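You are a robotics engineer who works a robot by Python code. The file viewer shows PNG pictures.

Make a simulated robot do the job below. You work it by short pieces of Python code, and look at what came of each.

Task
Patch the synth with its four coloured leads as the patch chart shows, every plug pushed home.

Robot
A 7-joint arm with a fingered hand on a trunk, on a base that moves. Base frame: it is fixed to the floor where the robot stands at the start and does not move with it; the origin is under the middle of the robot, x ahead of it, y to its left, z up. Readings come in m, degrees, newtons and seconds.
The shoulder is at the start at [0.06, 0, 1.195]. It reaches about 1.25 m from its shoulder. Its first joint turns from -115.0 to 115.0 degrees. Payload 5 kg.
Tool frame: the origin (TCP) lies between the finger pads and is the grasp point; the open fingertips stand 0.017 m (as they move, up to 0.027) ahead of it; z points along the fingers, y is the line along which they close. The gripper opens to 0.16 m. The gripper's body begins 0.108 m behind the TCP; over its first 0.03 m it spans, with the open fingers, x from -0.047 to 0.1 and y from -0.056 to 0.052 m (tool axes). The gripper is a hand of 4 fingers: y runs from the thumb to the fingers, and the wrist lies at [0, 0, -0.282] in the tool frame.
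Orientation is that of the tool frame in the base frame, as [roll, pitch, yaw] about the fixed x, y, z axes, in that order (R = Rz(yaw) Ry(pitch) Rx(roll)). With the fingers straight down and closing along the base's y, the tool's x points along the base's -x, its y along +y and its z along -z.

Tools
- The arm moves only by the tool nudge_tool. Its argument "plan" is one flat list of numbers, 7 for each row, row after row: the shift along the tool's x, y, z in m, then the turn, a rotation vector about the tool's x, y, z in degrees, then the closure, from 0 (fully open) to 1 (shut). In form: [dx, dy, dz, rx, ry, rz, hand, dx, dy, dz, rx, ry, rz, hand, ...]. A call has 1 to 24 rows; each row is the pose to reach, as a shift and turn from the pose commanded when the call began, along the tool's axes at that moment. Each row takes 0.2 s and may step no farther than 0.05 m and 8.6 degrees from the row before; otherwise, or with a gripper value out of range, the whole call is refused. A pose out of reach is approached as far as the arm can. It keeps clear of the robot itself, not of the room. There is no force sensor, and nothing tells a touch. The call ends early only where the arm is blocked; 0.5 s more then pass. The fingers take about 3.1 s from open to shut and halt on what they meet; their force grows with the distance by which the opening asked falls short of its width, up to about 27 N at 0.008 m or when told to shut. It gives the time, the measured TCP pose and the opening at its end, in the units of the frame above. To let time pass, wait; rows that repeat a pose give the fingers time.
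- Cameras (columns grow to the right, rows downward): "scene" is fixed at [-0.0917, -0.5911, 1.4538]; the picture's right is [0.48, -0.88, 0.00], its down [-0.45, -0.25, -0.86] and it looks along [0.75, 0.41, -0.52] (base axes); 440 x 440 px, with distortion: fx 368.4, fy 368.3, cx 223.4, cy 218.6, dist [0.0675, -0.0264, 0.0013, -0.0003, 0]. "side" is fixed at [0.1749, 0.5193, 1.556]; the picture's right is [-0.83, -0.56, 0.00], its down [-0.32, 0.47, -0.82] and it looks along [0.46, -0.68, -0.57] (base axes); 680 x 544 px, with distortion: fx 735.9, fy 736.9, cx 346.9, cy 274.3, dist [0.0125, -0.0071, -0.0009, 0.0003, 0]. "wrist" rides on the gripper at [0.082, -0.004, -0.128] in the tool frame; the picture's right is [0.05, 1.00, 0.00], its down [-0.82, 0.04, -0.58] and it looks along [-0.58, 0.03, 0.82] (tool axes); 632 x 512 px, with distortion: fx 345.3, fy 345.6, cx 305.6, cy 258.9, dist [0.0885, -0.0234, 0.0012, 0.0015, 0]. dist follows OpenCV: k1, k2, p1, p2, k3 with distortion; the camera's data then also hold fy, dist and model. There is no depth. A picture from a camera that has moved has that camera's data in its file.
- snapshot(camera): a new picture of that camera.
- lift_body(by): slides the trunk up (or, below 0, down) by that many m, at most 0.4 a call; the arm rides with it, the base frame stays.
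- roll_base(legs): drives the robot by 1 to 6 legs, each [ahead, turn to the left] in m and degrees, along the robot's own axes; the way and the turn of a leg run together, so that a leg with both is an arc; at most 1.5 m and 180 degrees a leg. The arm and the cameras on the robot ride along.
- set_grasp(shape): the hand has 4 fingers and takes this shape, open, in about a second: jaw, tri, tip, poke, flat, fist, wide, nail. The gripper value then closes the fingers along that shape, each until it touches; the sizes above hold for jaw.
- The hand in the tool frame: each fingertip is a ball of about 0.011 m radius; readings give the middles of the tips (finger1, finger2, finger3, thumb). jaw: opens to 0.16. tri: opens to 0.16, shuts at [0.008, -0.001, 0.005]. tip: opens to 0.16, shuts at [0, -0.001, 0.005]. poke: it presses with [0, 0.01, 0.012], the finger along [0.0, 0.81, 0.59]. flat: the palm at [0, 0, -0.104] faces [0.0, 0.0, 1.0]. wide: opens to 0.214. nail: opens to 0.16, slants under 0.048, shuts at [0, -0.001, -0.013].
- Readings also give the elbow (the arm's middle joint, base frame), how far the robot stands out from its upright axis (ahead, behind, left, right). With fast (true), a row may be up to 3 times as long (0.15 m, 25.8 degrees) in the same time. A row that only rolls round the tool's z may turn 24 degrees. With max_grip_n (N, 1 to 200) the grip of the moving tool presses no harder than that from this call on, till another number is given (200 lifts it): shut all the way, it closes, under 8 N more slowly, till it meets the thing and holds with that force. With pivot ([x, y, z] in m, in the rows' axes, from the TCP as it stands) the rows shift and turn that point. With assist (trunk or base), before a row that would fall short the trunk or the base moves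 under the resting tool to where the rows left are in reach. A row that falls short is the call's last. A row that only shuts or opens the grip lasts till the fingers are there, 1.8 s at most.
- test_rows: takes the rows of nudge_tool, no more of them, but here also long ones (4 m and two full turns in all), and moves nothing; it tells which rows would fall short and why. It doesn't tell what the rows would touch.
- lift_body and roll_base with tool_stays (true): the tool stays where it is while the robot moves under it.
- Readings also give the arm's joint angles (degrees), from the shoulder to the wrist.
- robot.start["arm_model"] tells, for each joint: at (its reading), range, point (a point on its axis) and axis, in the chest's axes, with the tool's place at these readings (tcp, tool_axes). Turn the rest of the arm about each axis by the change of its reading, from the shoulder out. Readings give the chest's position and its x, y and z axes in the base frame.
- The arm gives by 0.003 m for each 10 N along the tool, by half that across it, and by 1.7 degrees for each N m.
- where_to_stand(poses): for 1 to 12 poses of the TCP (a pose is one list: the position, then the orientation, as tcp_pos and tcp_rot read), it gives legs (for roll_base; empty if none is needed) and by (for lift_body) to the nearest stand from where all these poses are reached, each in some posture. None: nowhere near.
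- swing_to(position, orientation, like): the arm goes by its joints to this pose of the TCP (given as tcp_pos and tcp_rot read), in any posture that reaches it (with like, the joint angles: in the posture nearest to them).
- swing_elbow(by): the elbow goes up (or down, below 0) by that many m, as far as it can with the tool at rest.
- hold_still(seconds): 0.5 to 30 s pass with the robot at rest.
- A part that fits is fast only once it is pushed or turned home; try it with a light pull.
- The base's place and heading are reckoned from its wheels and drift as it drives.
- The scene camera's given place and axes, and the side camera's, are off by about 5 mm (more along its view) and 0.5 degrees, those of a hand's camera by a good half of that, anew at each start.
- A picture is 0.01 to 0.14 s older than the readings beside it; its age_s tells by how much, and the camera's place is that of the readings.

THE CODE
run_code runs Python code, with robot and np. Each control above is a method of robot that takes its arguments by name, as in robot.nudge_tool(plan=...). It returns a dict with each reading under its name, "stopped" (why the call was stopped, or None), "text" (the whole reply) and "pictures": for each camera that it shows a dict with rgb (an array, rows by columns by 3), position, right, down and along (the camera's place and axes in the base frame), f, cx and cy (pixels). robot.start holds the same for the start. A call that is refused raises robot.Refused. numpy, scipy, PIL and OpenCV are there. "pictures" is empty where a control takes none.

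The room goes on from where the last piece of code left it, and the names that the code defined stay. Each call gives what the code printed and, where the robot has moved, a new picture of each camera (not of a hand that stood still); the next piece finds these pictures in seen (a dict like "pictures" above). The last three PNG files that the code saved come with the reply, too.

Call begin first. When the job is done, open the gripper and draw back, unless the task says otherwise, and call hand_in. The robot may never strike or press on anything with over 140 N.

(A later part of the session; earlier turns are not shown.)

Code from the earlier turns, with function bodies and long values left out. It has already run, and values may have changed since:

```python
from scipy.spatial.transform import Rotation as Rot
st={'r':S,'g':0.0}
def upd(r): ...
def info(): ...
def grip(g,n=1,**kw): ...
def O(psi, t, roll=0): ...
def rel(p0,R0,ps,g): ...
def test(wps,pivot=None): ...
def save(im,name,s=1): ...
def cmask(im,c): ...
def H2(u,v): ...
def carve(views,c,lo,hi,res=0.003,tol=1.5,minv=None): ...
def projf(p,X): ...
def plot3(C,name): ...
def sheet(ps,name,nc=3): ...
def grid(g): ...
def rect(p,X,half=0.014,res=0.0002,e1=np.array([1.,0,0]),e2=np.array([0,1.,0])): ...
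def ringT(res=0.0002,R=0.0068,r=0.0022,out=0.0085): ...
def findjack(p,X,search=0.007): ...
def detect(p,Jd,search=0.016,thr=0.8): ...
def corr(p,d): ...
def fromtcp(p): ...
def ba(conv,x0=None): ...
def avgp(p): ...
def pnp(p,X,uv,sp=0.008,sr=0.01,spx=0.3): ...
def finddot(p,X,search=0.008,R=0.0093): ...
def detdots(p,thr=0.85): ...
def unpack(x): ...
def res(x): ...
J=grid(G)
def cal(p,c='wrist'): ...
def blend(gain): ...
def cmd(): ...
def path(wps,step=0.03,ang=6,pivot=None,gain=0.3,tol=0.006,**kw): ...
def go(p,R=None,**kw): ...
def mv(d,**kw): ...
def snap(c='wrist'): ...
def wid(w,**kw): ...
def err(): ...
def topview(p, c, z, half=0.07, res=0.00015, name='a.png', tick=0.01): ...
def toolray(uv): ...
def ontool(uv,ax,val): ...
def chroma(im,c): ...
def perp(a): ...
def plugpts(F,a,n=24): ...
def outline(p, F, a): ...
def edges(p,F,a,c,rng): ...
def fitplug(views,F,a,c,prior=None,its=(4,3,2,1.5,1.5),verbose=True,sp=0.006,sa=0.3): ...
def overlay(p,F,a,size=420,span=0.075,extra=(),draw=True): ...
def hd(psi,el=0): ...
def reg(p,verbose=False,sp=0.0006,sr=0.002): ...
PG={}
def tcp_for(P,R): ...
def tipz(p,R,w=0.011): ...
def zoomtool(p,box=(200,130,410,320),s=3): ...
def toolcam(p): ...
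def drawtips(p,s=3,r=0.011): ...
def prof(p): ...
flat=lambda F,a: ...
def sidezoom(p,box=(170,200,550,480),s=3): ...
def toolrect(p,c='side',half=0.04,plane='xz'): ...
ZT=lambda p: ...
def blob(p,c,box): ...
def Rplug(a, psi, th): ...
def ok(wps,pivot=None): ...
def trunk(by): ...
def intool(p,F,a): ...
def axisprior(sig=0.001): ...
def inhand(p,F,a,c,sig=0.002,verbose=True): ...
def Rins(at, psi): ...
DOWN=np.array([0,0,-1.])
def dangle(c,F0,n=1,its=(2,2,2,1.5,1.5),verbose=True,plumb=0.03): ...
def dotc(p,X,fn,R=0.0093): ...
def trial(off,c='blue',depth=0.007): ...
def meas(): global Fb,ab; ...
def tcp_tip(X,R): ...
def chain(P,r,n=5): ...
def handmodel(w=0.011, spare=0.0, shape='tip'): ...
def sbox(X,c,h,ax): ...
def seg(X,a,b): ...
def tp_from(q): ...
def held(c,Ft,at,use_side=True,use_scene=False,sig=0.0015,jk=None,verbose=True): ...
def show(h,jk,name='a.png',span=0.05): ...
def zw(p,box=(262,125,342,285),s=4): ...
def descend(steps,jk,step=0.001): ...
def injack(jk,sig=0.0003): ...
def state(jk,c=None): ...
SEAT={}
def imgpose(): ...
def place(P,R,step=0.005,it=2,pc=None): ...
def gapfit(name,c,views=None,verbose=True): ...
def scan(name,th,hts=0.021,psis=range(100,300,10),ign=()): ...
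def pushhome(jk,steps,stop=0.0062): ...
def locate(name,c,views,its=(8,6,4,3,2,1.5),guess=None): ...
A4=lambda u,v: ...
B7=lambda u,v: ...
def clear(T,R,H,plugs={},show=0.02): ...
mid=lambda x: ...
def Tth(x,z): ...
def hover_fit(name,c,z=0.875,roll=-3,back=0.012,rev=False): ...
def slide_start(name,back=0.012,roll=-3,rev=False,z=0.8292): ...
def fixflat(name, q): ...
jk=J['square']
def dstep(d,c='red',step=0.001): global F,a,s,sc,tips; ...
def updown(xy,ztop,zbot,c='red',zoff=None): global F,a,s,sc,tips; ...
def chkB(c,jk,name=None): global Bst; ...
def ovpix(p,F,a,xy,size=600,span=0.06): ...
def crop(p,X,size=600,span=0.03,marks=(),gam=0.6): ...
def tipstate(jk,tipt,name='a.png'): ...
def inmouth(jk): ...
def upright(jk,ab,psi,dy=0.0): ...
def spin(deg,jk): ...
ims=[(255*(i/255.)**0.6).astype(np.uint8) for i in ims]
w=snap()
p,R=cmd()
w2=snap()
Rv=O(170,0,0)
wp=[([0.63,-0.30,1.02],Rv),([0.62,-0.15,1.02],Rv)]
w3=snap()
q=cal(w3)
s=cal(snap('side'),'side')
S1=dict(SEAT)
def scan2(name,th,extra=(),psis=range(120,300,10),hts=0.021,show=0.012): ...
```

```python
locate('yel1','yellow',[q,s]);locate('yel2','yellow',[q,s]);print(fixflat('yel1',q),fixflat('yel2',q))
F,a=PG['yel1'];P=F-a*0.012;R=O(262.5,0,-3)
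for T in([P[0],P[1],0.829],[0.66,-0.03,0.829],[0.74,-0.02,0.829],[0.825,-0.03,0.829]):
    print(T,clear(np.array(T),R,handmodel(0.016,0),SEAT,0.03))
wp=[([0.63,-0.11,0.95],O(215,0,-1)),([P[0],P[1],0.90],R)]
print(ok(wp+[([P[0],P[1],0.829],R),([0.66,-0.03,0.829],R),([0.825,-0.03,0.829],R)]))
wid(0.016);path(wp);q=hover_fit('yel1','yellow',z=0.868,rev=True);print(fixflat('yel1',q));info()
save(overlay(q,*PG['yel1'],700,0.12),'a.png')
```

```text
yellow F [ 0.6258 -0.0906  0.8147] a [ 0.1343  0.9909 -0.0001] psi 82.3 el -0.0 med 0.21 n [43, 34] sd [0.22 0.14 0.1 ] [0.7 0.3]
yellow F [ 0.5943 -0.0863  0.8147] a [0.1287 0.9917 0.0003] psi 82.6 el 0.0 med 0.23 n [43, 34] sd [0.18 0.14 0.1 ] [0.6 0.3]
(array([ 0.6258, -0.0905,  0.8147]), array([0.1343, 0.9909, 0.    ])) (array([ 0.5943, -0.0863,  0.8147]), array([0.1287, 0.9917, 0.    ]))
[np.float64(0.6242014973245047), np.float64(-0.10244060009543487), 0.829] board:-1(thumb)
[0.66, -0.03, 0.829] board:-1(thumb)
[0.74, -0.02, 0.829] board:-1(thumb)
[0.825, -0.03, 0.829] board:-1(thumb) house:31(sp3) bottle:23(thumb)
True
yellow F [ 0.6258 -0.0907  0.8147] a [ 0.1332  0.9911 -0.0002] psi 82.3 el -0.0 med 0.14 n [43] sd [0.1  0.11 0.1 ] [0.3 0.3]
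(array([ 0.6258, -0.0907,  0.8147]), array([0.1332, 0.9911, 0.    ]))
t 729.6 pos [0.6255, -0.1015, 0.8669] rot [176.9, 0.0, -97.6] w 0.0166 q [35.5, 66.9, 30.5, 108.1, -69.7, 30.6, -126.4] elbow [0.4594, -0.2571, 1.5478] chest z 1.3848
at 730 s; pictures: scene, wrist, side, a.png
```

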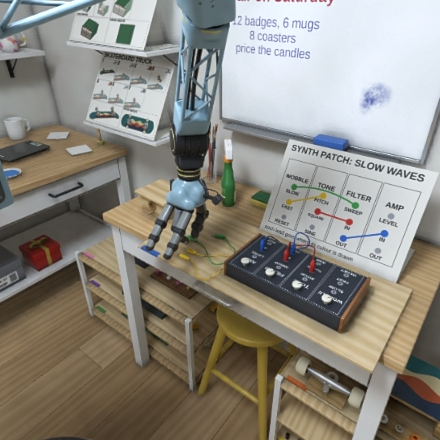

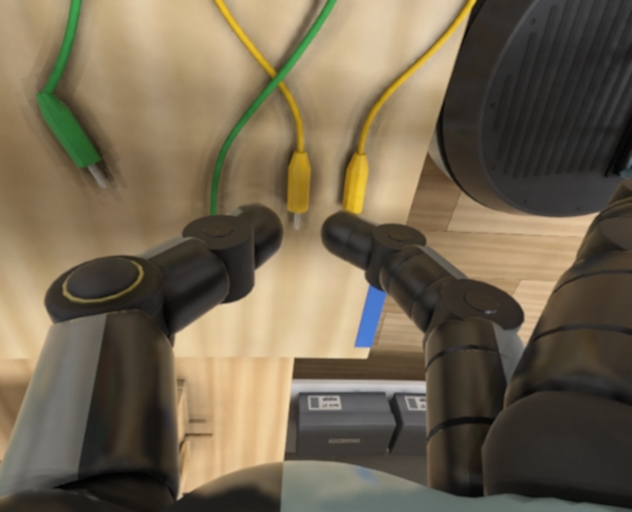

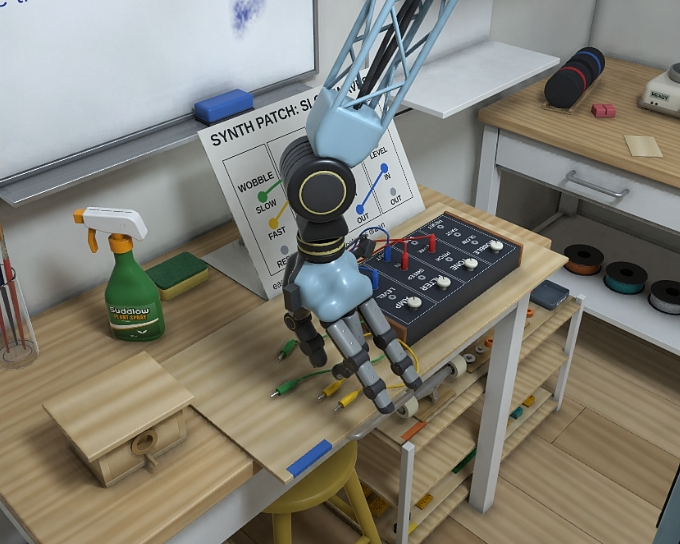

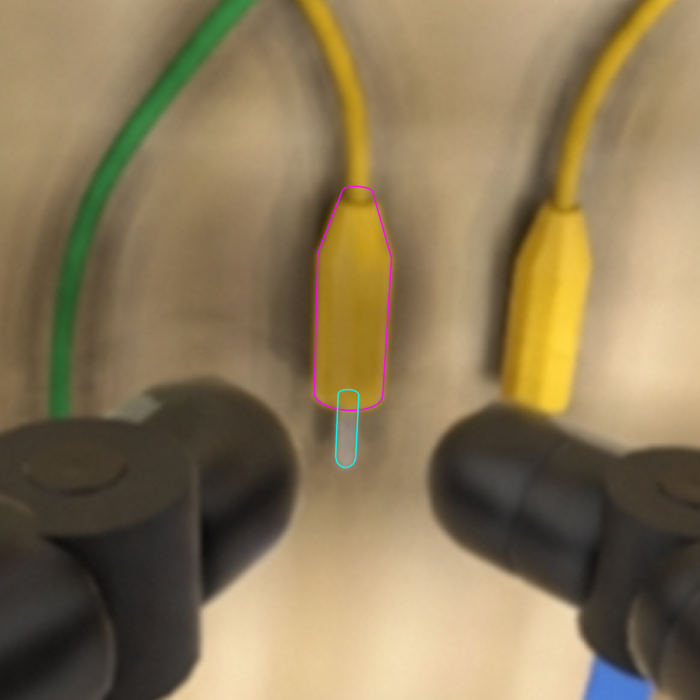

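```python
T,psi=slide_start('yel1',rev=True);w1=snap()
go([0.630,-0.06,0.8292],O(262,0,-3),step=0.004,gain=0);w2=snap()
go([0.636,-0.045,0.8292],O(212,0,-3),step=0.004,ang=4,gain=0);w3=snap();info()
sheet([w1,w2,w3],'a.png',3)
```

```text
t 733.2 pos [0.6247, -0.1025, 0.829] rot [176.9, 0.1, -97.7] w 0.0025 q [33.7, 70.3, 28.0, 105.7, -71.7, 28.6, -125.0] elbow [0.4752, -0.2538, 1.5178] chest z 1.3848
t 739.2 pos [0.6377, -0.047, 0.8302] rot [177.2, -0.1, -148.0] w 0.002 q [23.0, 67.5, 20.7, 105.9, -59.8, 20.0, -77.7] elbow [0.5071, -0.1713, 1.5367] chest z 1.3828
at 740 s; pictures: scene, wrist, side, a.png
```

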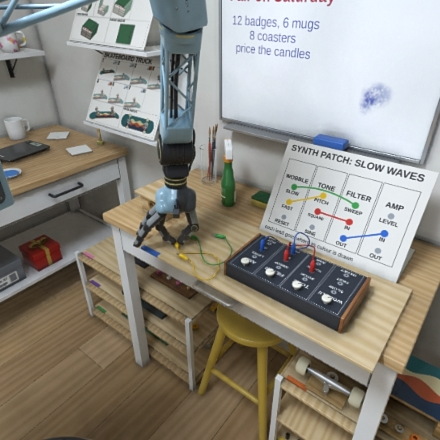

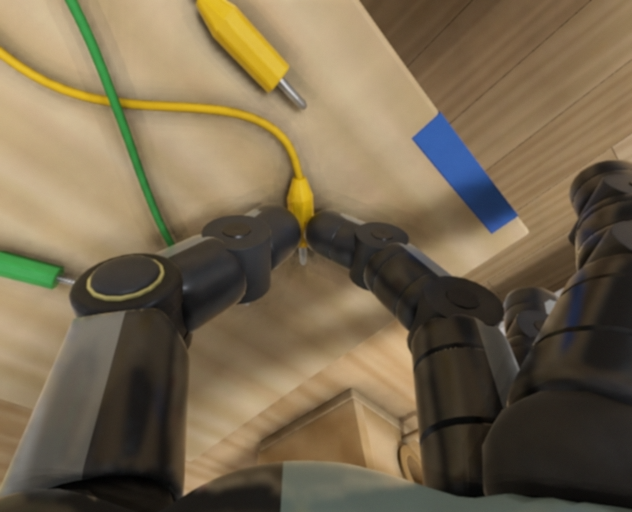

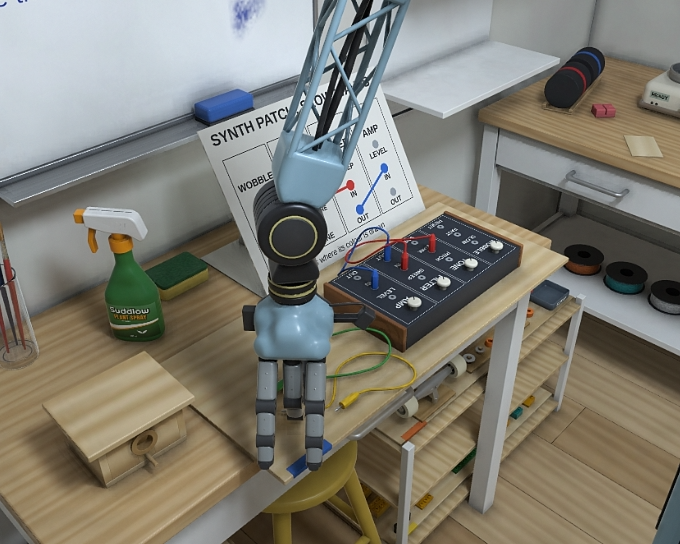

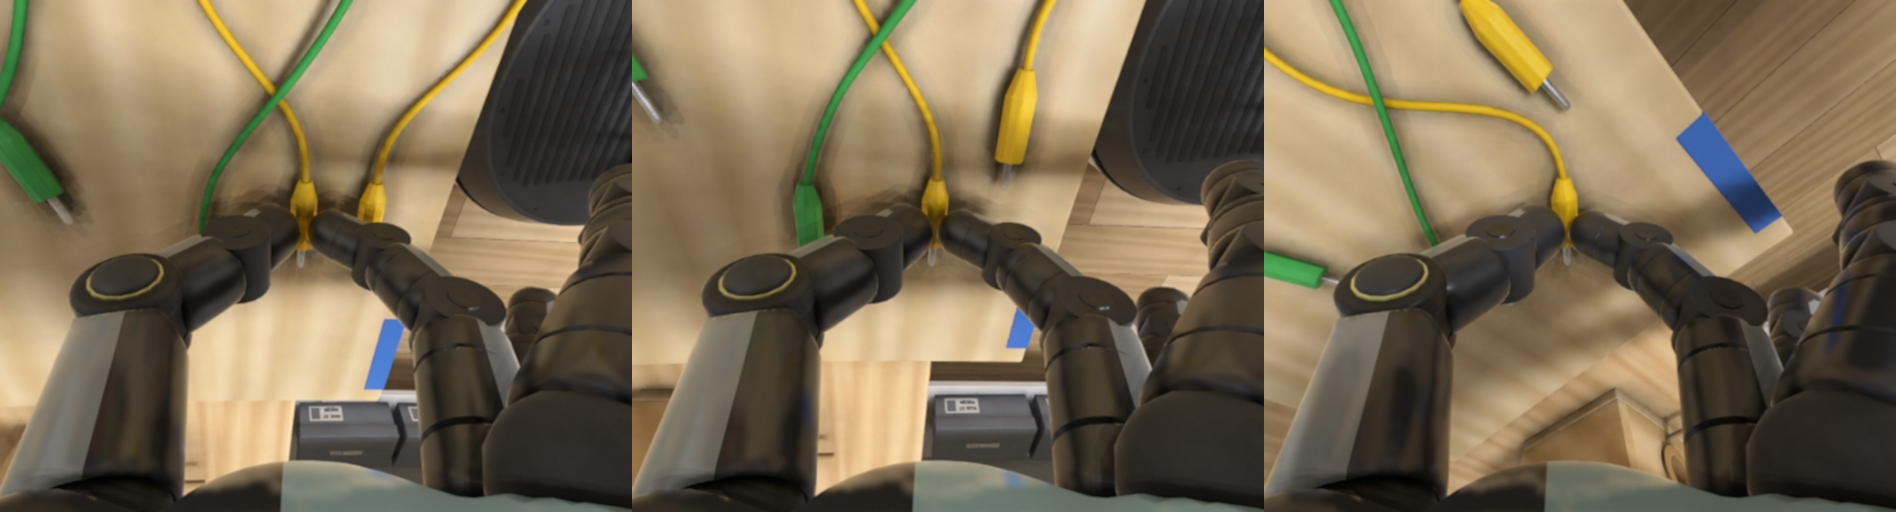

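```python
path([([0.628,-0.03,0.8292],O(255,0,-3)),([0.612,-0.002,0.8292],O(278,0,-3))],step=0.004,ang=4,gain=0);w1=snap();info()
wid(0.02);mv([0,0,0.05],step=0.015)
F,a=PG['green1'];P=F-a*0.012
go([P[0],P[1],0.89],O(280,0,-3));w=snap();q=cal(w);s=cal(snap('side'),'side')
locate('green1','green',[q]);print(fixflat('green1',q));info()
topview(s,(0.68,-0.11),0.811,half=0.18,res=0.0004,name='b.png',tick=0.02)
```

```text
t 747.7 pos [0.6126, -0.0015, 0.8308] rot [177.2, 0.0, -82.1] w 0.0018 q [24.3, 69.7, 28.2, 109.0, -77.1, 28.1, -124.9] elbow [0.5076, -0.1807, 1.5188] chest z 1.3829
green F [ 0.729  -0.127   0.8147] a [-0.1742  0.9847 -0.0001] psi 100.0 el -0.0 med 0.1 n [42] sd [0.12 0.11 0.1 ] [0.4 0.3]
(array([ 0.729 , -0.127 ,  0.8147]), array([-0.1742,  0.9847,  0.    ]))
t 753.3 pos [0.7305, -0.1393, 0.8884] rot [176.6, -0.1, -80.0] w 0.0219 q [37.7, 72.0, 38.1, 91.8, -62.0, 43.8, -158.3] elbow [0.4599, -0.2766, 1.5052] chest z 1.3847
at 753 s; pictures: scene, wrist, side, b.png
```

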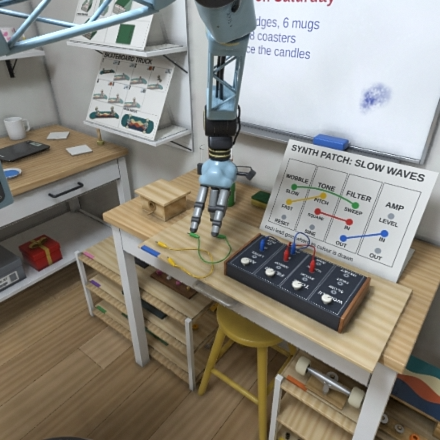

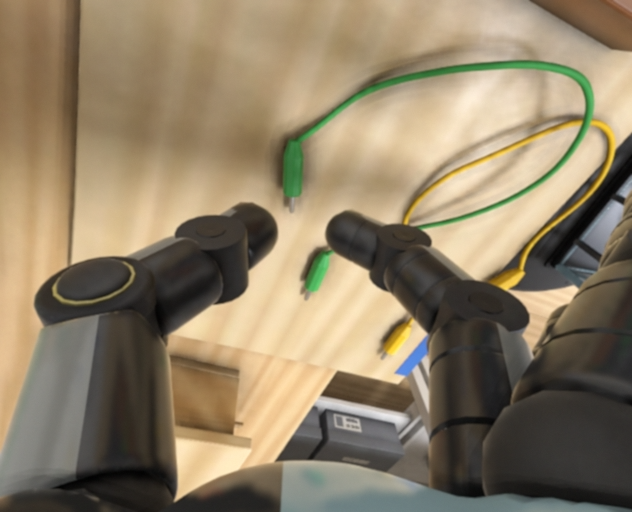

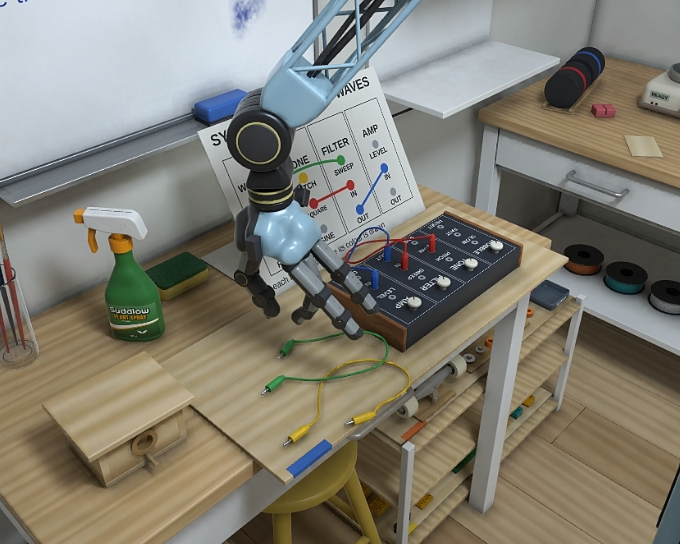

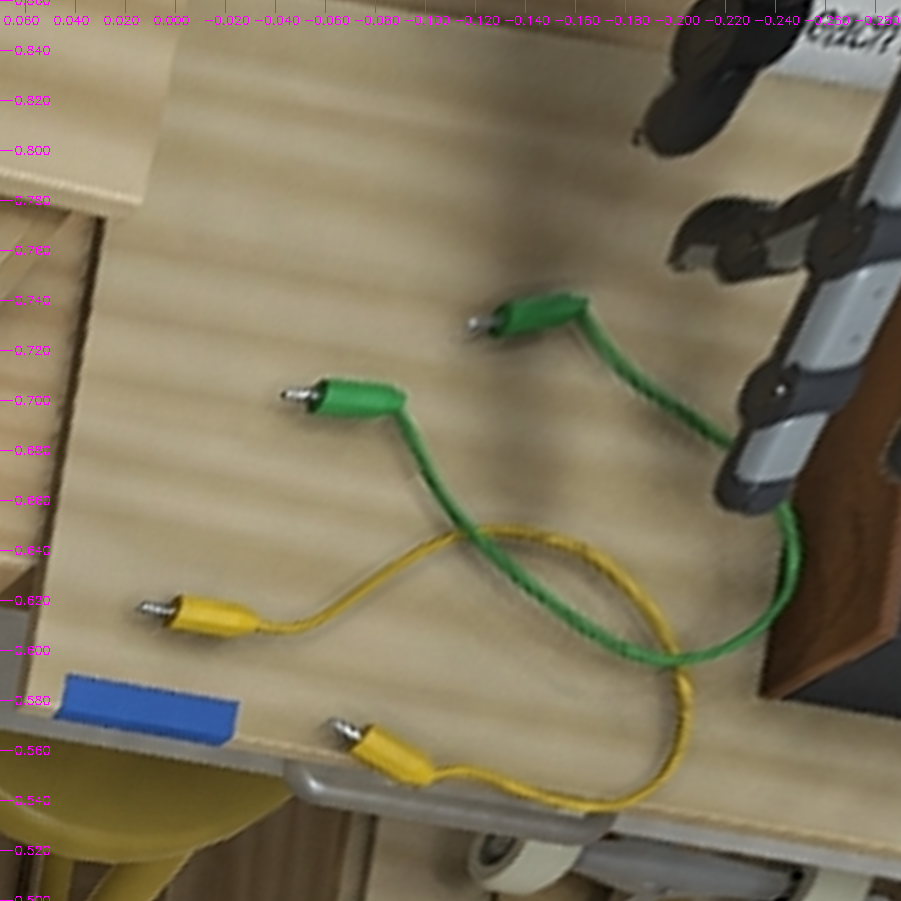

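```python
locate('yel2','yellow',[s],guess=([0.5645,-0.070,0.8147],hd(58)))
F,a=PG['yel2'];P=F-a*0.012
path([([0.66,-0.11,0.90],O(260,0,-3)),([P[0],P[1],0.875],O(238,0,-3))]);w=snap();q=cal(w);s=cal(snap('side'),'side')
locate('yel2','yellow',[q]);print(fixflat('yel2',q));info()
sheet([overlay(q,*PG['yel2'],700,0.12),topview(q,(0.57,-0.09),0.809,half=0.07,res=0.0002,name=None)],'a.png',2)
```

```text
yellow F [ 0.5638 -0.0701  0.8147] a [0.5077 0.8615 0.    ] psi 59.5 el 0.0 med 0.13 n [34] sd [0.46 0.59 0.1 ] [0.9 0.3]
yellow F [ 0.5625 -0.0705  0.8147] a [0.5122 0.8589 0.    ] psi 59.2 el 0.0 med 0.07 n [42] sd [0.1  0.11 0.1 ] [0.3 0.3]
(array([ 0.5625, -0.0705,  0.8147]), array([0.5122, 0.8589, 0.    ]))
t 755.6 pos [0.5571, -0.0797, 0.8756] rot [177.1, 0.0, -122.0] w 0.0219 q [26.3, 59.9, 18.4, 118.8, -70.3, 15.9, -94.5] elbow [0.4739, -0.1883, 1.5969] chest z 1.3837
at 756 s; pictures: scene, wrist, side, a.png
```

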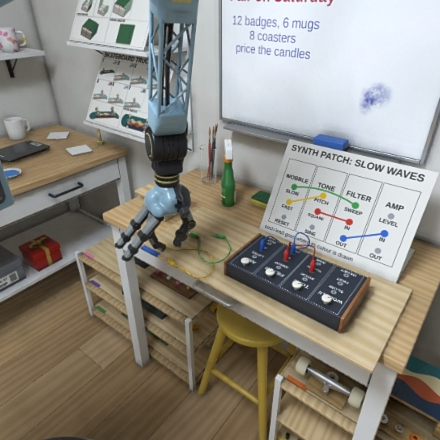

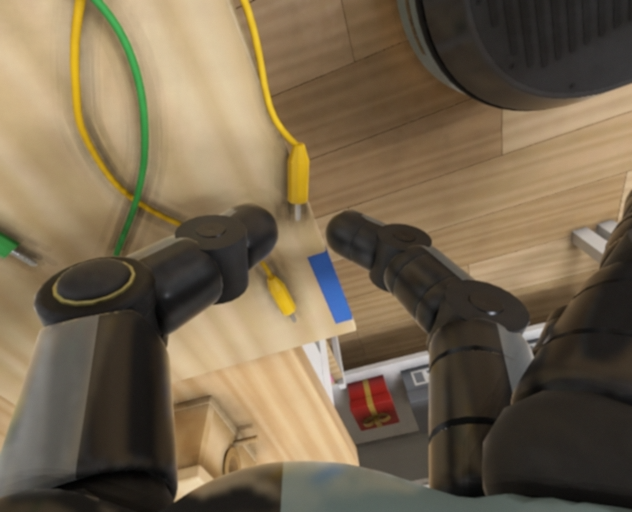

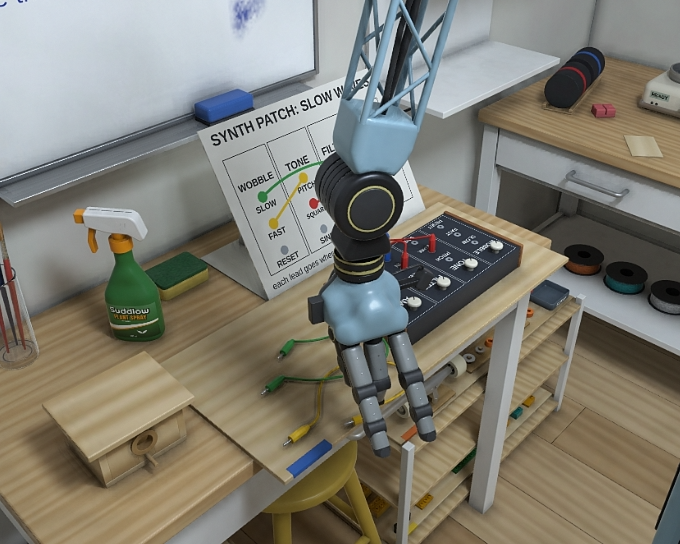

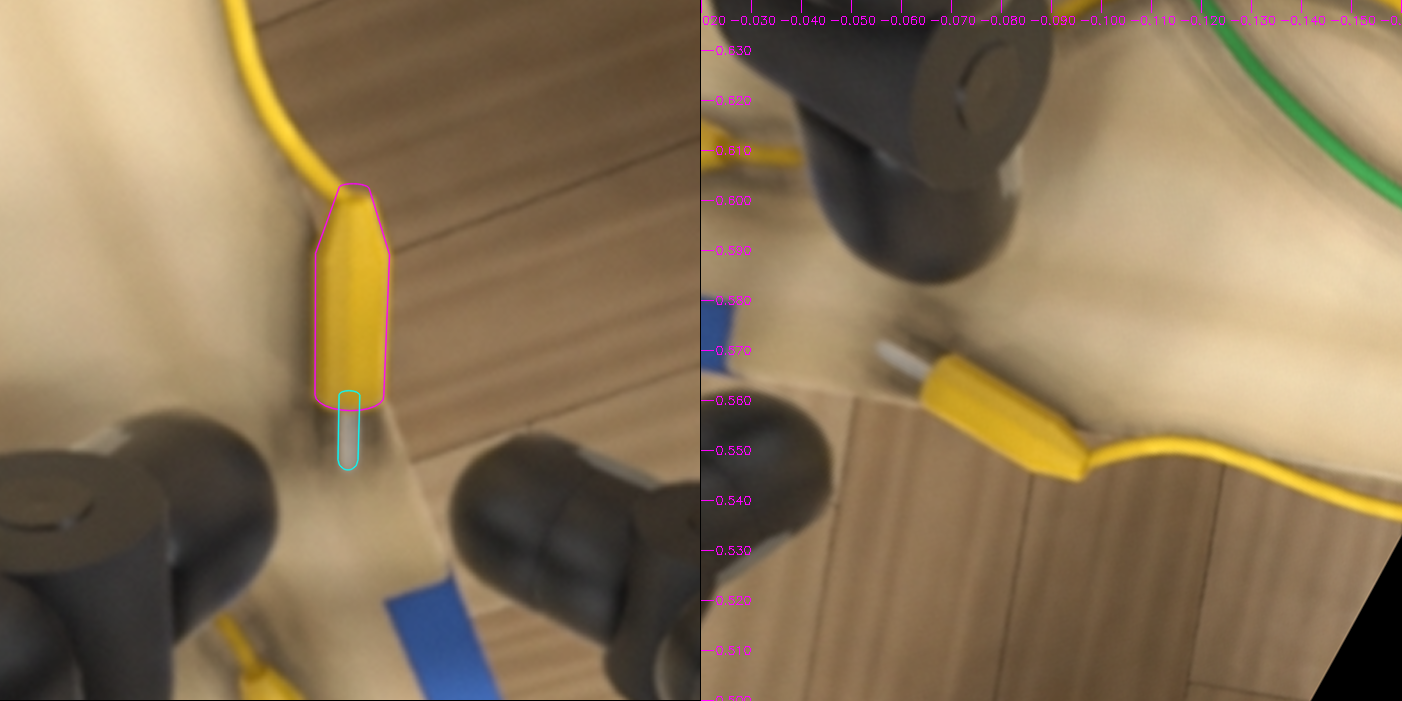

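```python
F,a=PG['yel2'];P=F-a*0.008;R=O(239,0,-3);off=R@np.array([0,0.0,0.012]);inw=hd(-31)
T=np.array([P[0]-off[0],P[1]-off[1],0.8292])+inw*0.001
go(T+[0,0,0.012],R);go(T,R,step=0.004,gain=0);w0=snap()
go(T+inw*0.008,R,step=0.002,gain=0);w1=snap()
grip(1.0,3,max_grip_n=3);w2=snap();info()
sheet([zoomtool(x,(170,80,450,330),2.2) for x in(w0,w1,w2)],'a.png',3)
```

```text
t 760.4 pos [0.5666, -0.0809, 0.8292] rot [177.0, 0.0, -121.3] w 0.0055 q [24.2, 65.0, 15.8, 114.5, -72.2, 14.2, -93.7] elbow [0.4962, -0.1841, 1.5565] chest z 1.3832
at 760 s; pictures: scene, wrist, side, a.png
```

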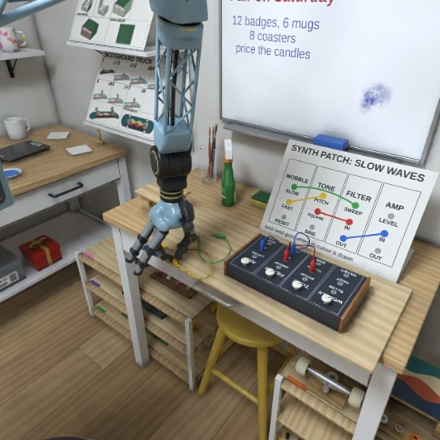

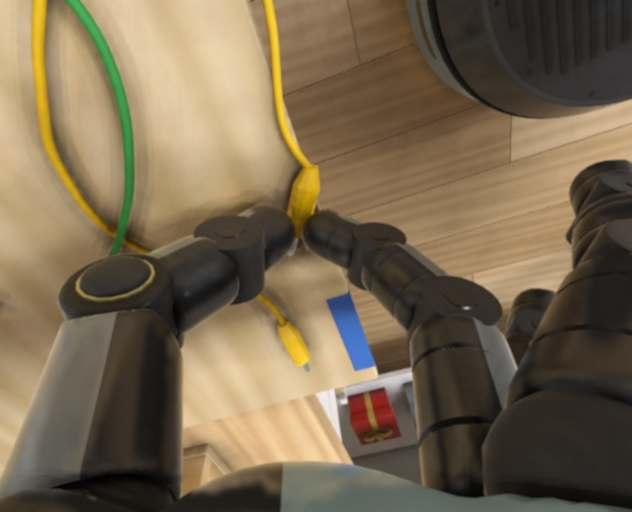

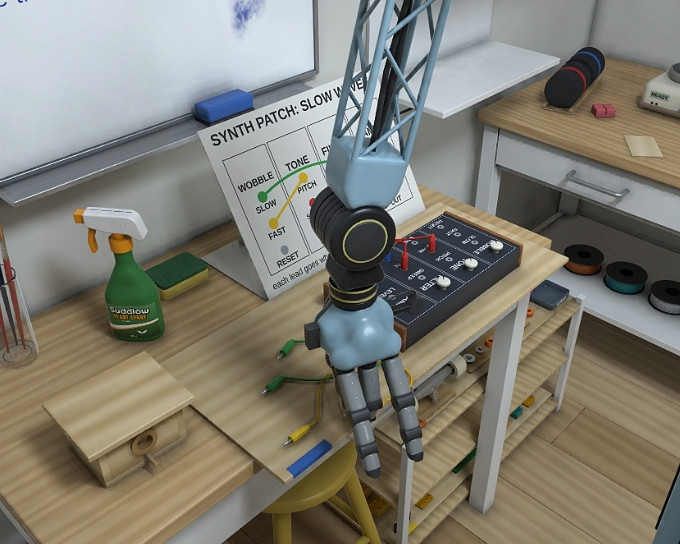

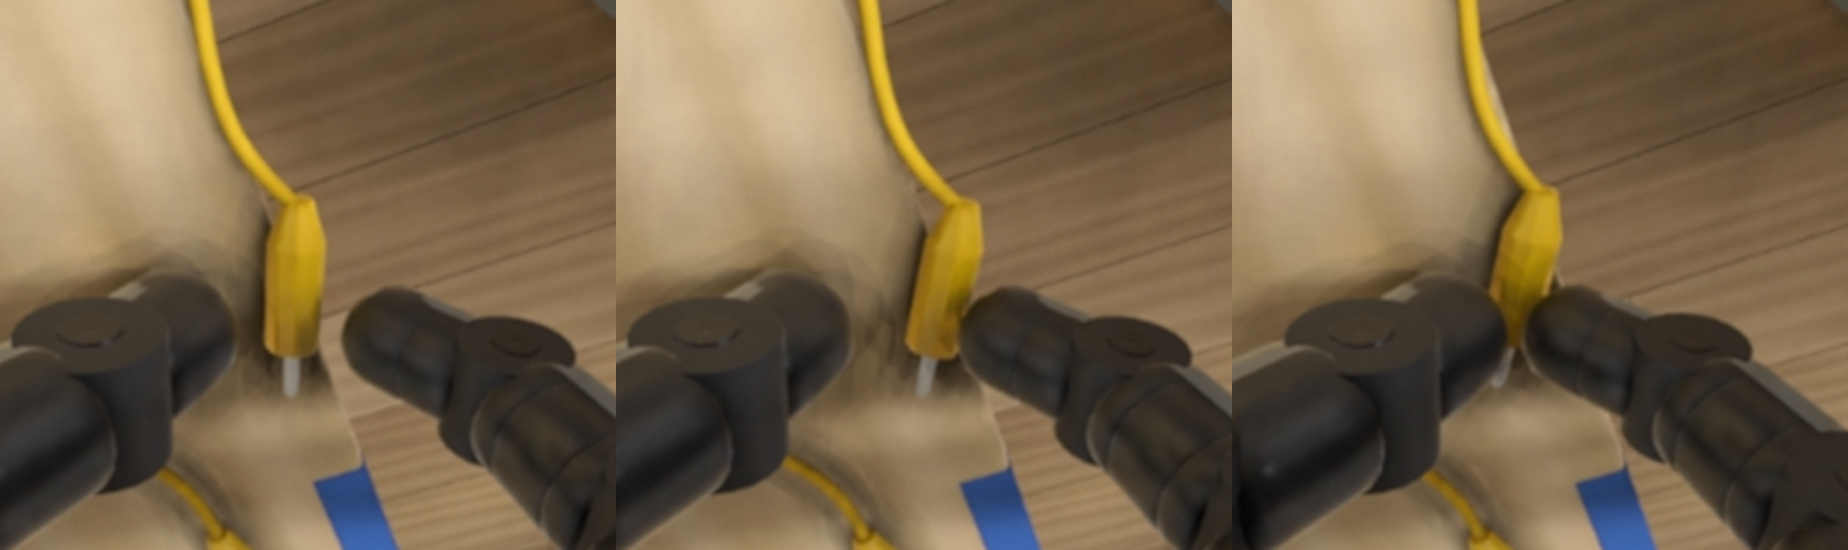

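```python
path([([0.580,-0.075,0.8288],O(240,0,-3)),([0.597,-0.068,0.8288],O(248,0,-3))],step=0.003,ang=3,gain=0);w1=snap();info()
wid(0.012);wid(0.02);w2=snap();mv([0,0,0.05],step=0.015);w3=snap()
sheet([w1,w2,w3],'a.png',3)
```

```text
t 763.4 pos [0.5977, -0.0674, 0.8298] rot [177.1, 0.1, -112.0] w 0.0048 q [26.3, 66.9, 21.4, 110.6, -70.5, 20.5, -105.3] elbow [0.4917, -0.1968, 1.5427] chest z 1.3832
at 768 s; pictures: scene, wrist, side, a.png
```

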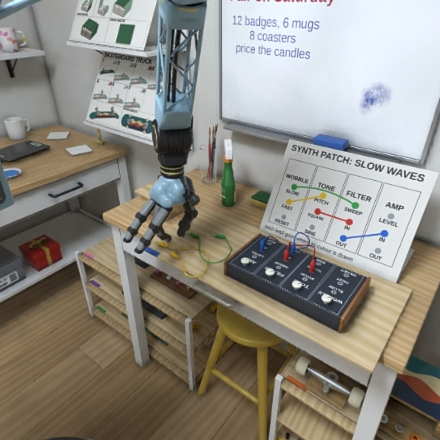

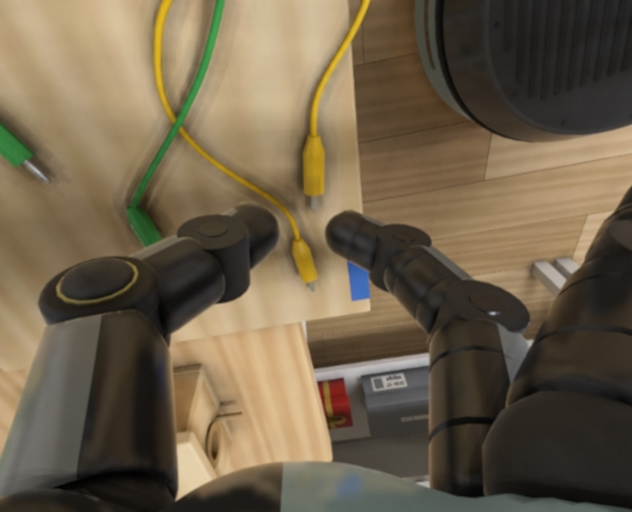

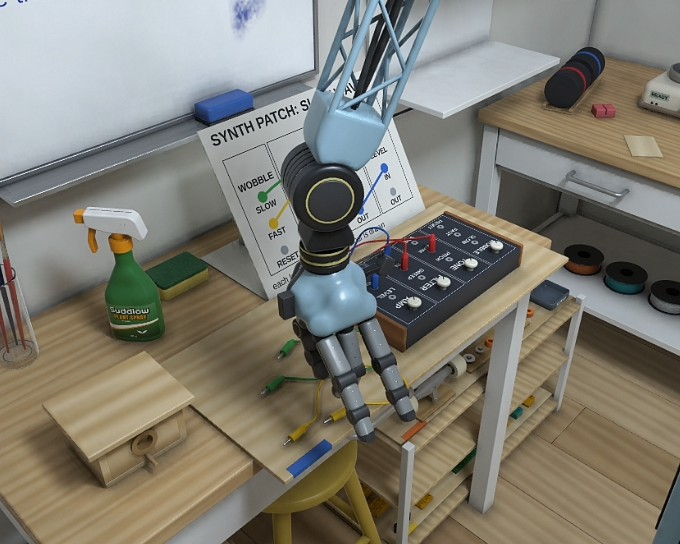

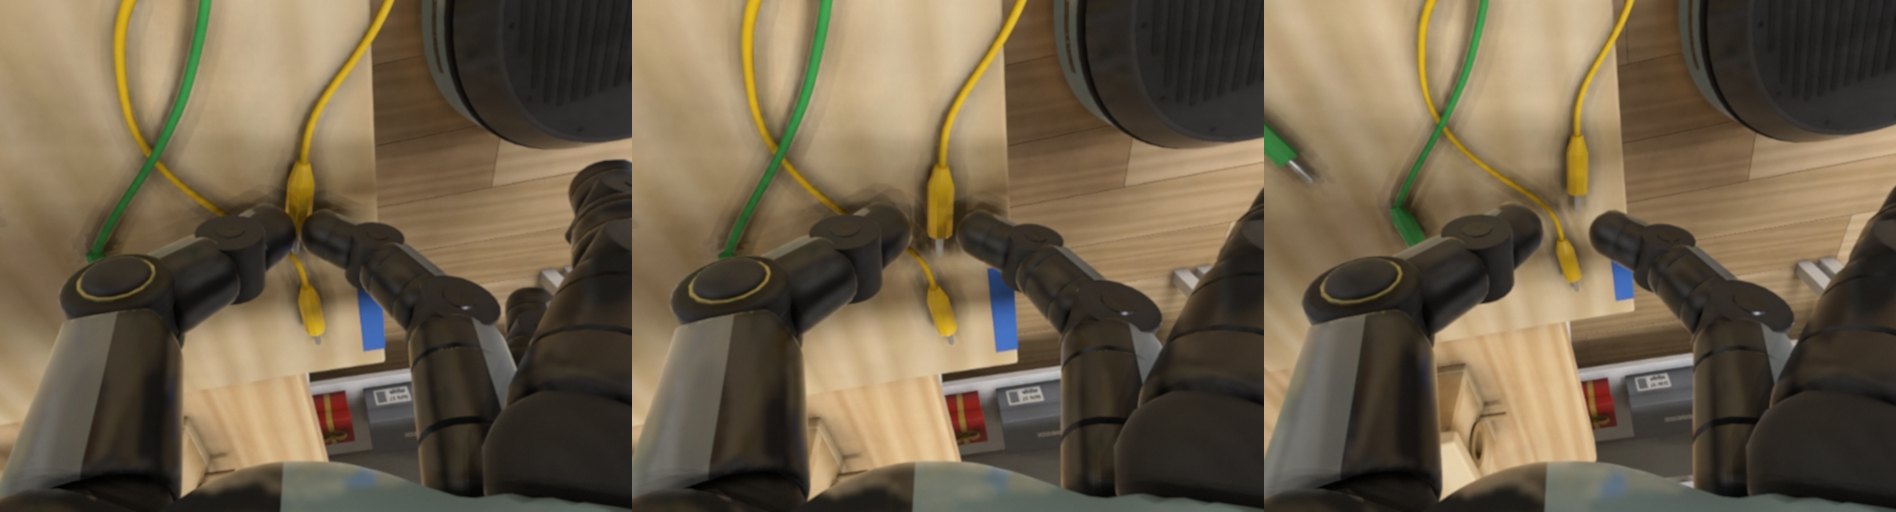

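```python
go([0.66,-0.09,0.90],O(215,0,-3));go([0.765,-0.115,0.885],O(175,0,-3));w=snap();q=cal(w);s=cal(snap('side'),'side');info()
sheet([topview(q,(0.705,-0.125),0.8147,half=0.075,res=0.00017,name=None),topview(s,(0.68,-0.11),0.811,half=0.176,res=0.0004,name=None)],'a.png',2)
```

```text
t 775.7 pos [0.7652, -0.1147, 0.886] rot [176.8, 0.2, 174.9] w 0.0207 q [26.6, 67.7, 23.2, 88.7, -37.0, 31.3, -69.3] elbow [0.4947, -0.2017, 1.5377] chest z 1.384
at 776 s; pictures: scene, wrist, side, a.png
```

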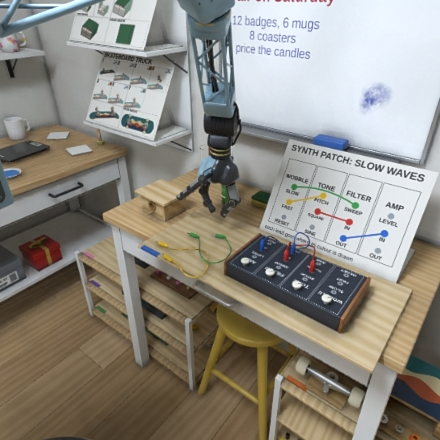

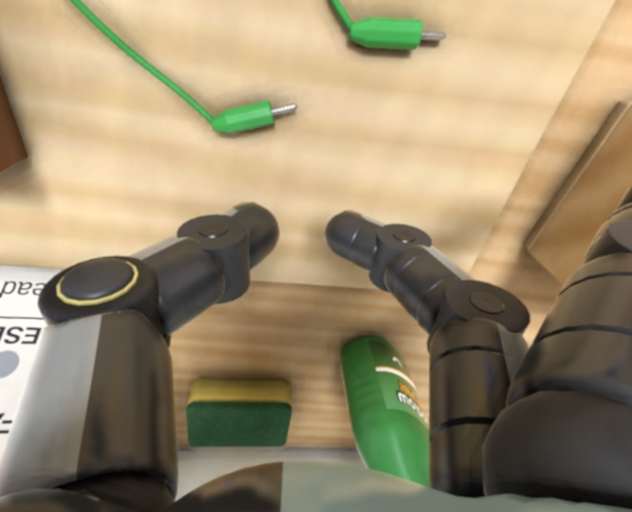

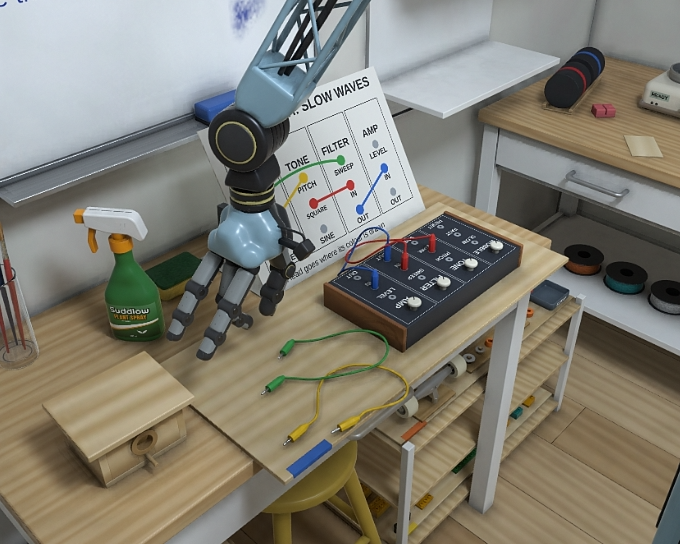

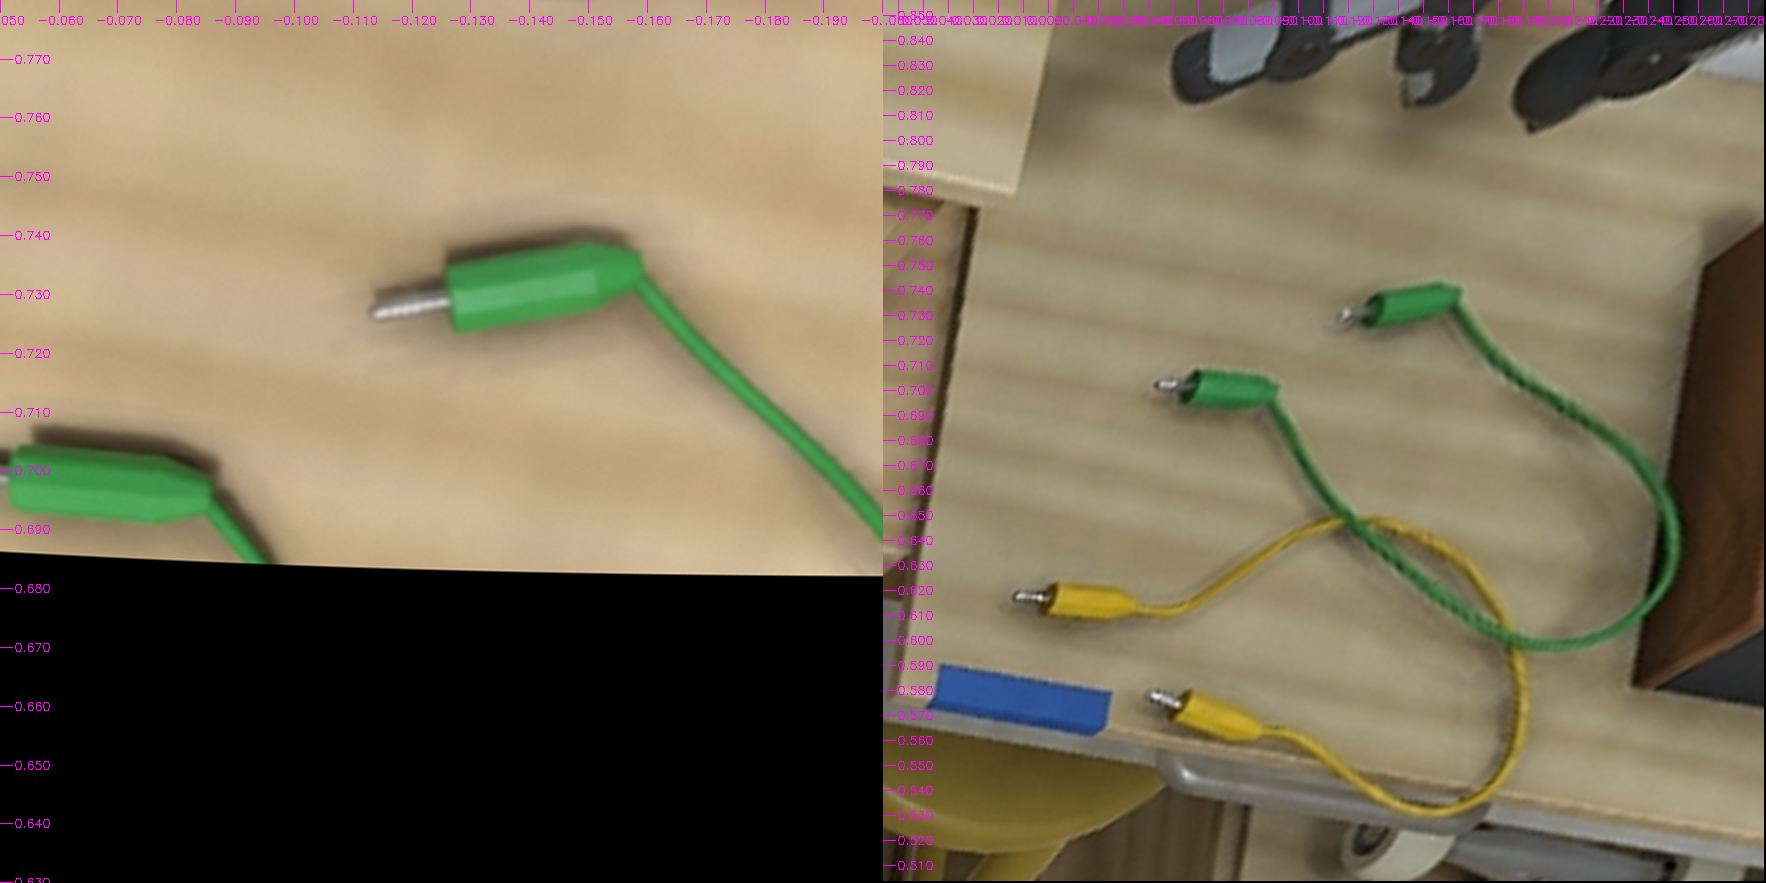

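```python
locate('yel2','yellow',[s],guess=([0.575,-0.051,0.8147],hd(72)))
upd(robot.hold_still(seconds=1.0));s2=cal(snap('side'),'side');locate('yel2','yellow',[s2],its=(3,2,1.5))
locate('yel1','yellow',[s2],guess=([0.615,0.002,0.8147],hd(84)))
```

```text
yellow F [ 0.5729 -0.0485  0.8147] a [0.3371 0.9415 0.    ] psi 70.3 el 0.0 med 0.21 n [33] sd [0.5  0.68 0.1 ] [1.1 0.3]
yellow F [ 0.5729 -0.0485  0.8147] a [0.3371 0.9415 0.    ] psi 70.3 el 0.0 med 0.0 n [0] sd [6.  6.  0.1] [17.2  1. ]
yellow F [0.615  0.0036 0.8147] a [0.1082 0.9941 0.    ] psi 83.8 el 0.0 med 0.22 n [33] sd [0.42 0.73 0.1 ] [1.  0.3]
at 779 s; pictures: scene, wrist, side
```

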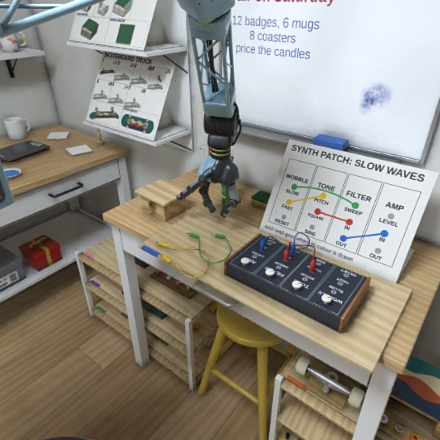

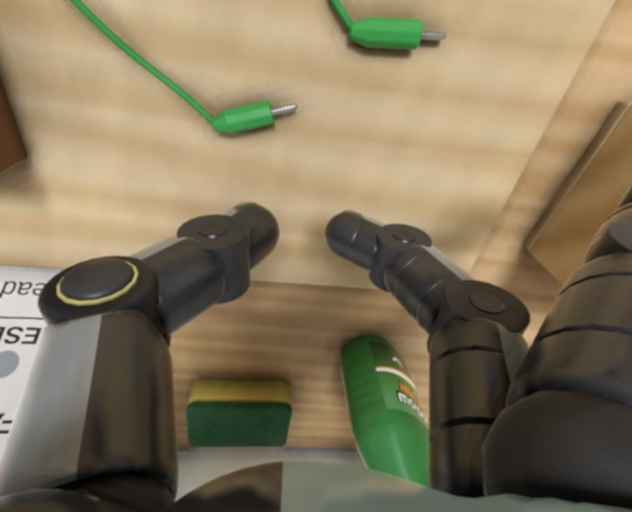

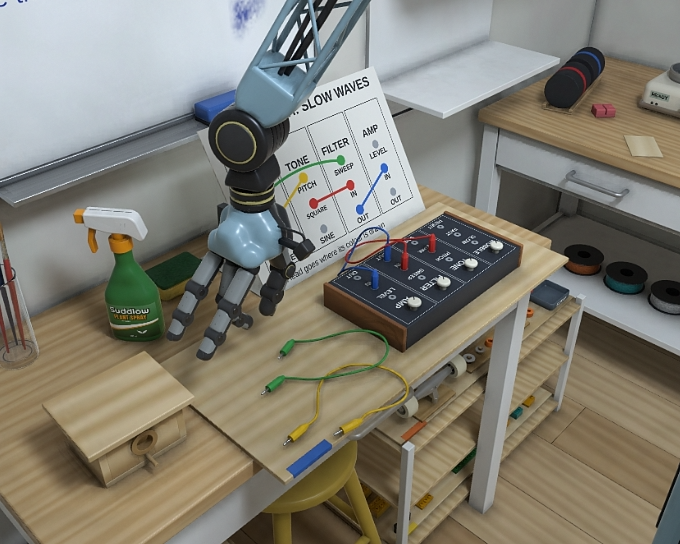

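```python
wid_=0.024;st['g']=1-wid_/0.16
R=O(248,0,-3);go([0.565,-0.057,0.862],R,step=0.04,ang=8,gain=0)
w=snap();q=cal(w)
def blob(q,c,box):
    pass
F,a=locate('yel2','yellow',[q],guess=([0.568,-0.046,0.8147],hd(68)),its=(12,8,5,3,2));F,a=fixflat('yel2',q)
psi=np.degrees(np.arctan2(a[1],a[0]))+180
good=np.linalg.norm(F[:2]-[0.568,-0.046])<0.015 and abs(psi-248)<25
print(good,F,psi)
if good:
    P=F-a*0.011;R=O(psi,0,-3);off=R@np.array([0,0.0,0.012]);inw=hd(psi+90)
    T=np.array([P[0]-off[0],P[1]-off[1],0.829])
    path([(T+[0,0,0.012],R),(T,R),(T+inw*0.005,R)],step=0.006,ang=6,gain=0)
    grip(1.0,2,max_grip_n=3);w1=snap()
    go([0.600,-0.072,0.8288],O(255,0,-3),step=0.004,ang=3,gain=0);w2=snap();info()
    sheet([w,w1,w2],'a.png',3)
```

```text
yellow F [ 0.5662 -0.0471  0.8147] a [0.3501 0.9367 0.    ] psi 69.5 el 0.0 med 0.1 n [43] sd [0.09 0.11 0.1 ] [0.3 0.3]
True [ 0.5662 -0.0471  0.8147] 249.5057831575616
t 787.9 pos [0.5993, -0.0714, 0.8303] rot [176.9, 0.1, -104.9] w 0.002 q [27.5, 67.3, 22.5, 110.0, -70.0, 22.2, -113.8] elbow [0.4933, -0.2044, 1.5398] chest z 1.3844
at 788 s; pictures: scene, wrist, side, a.png
```

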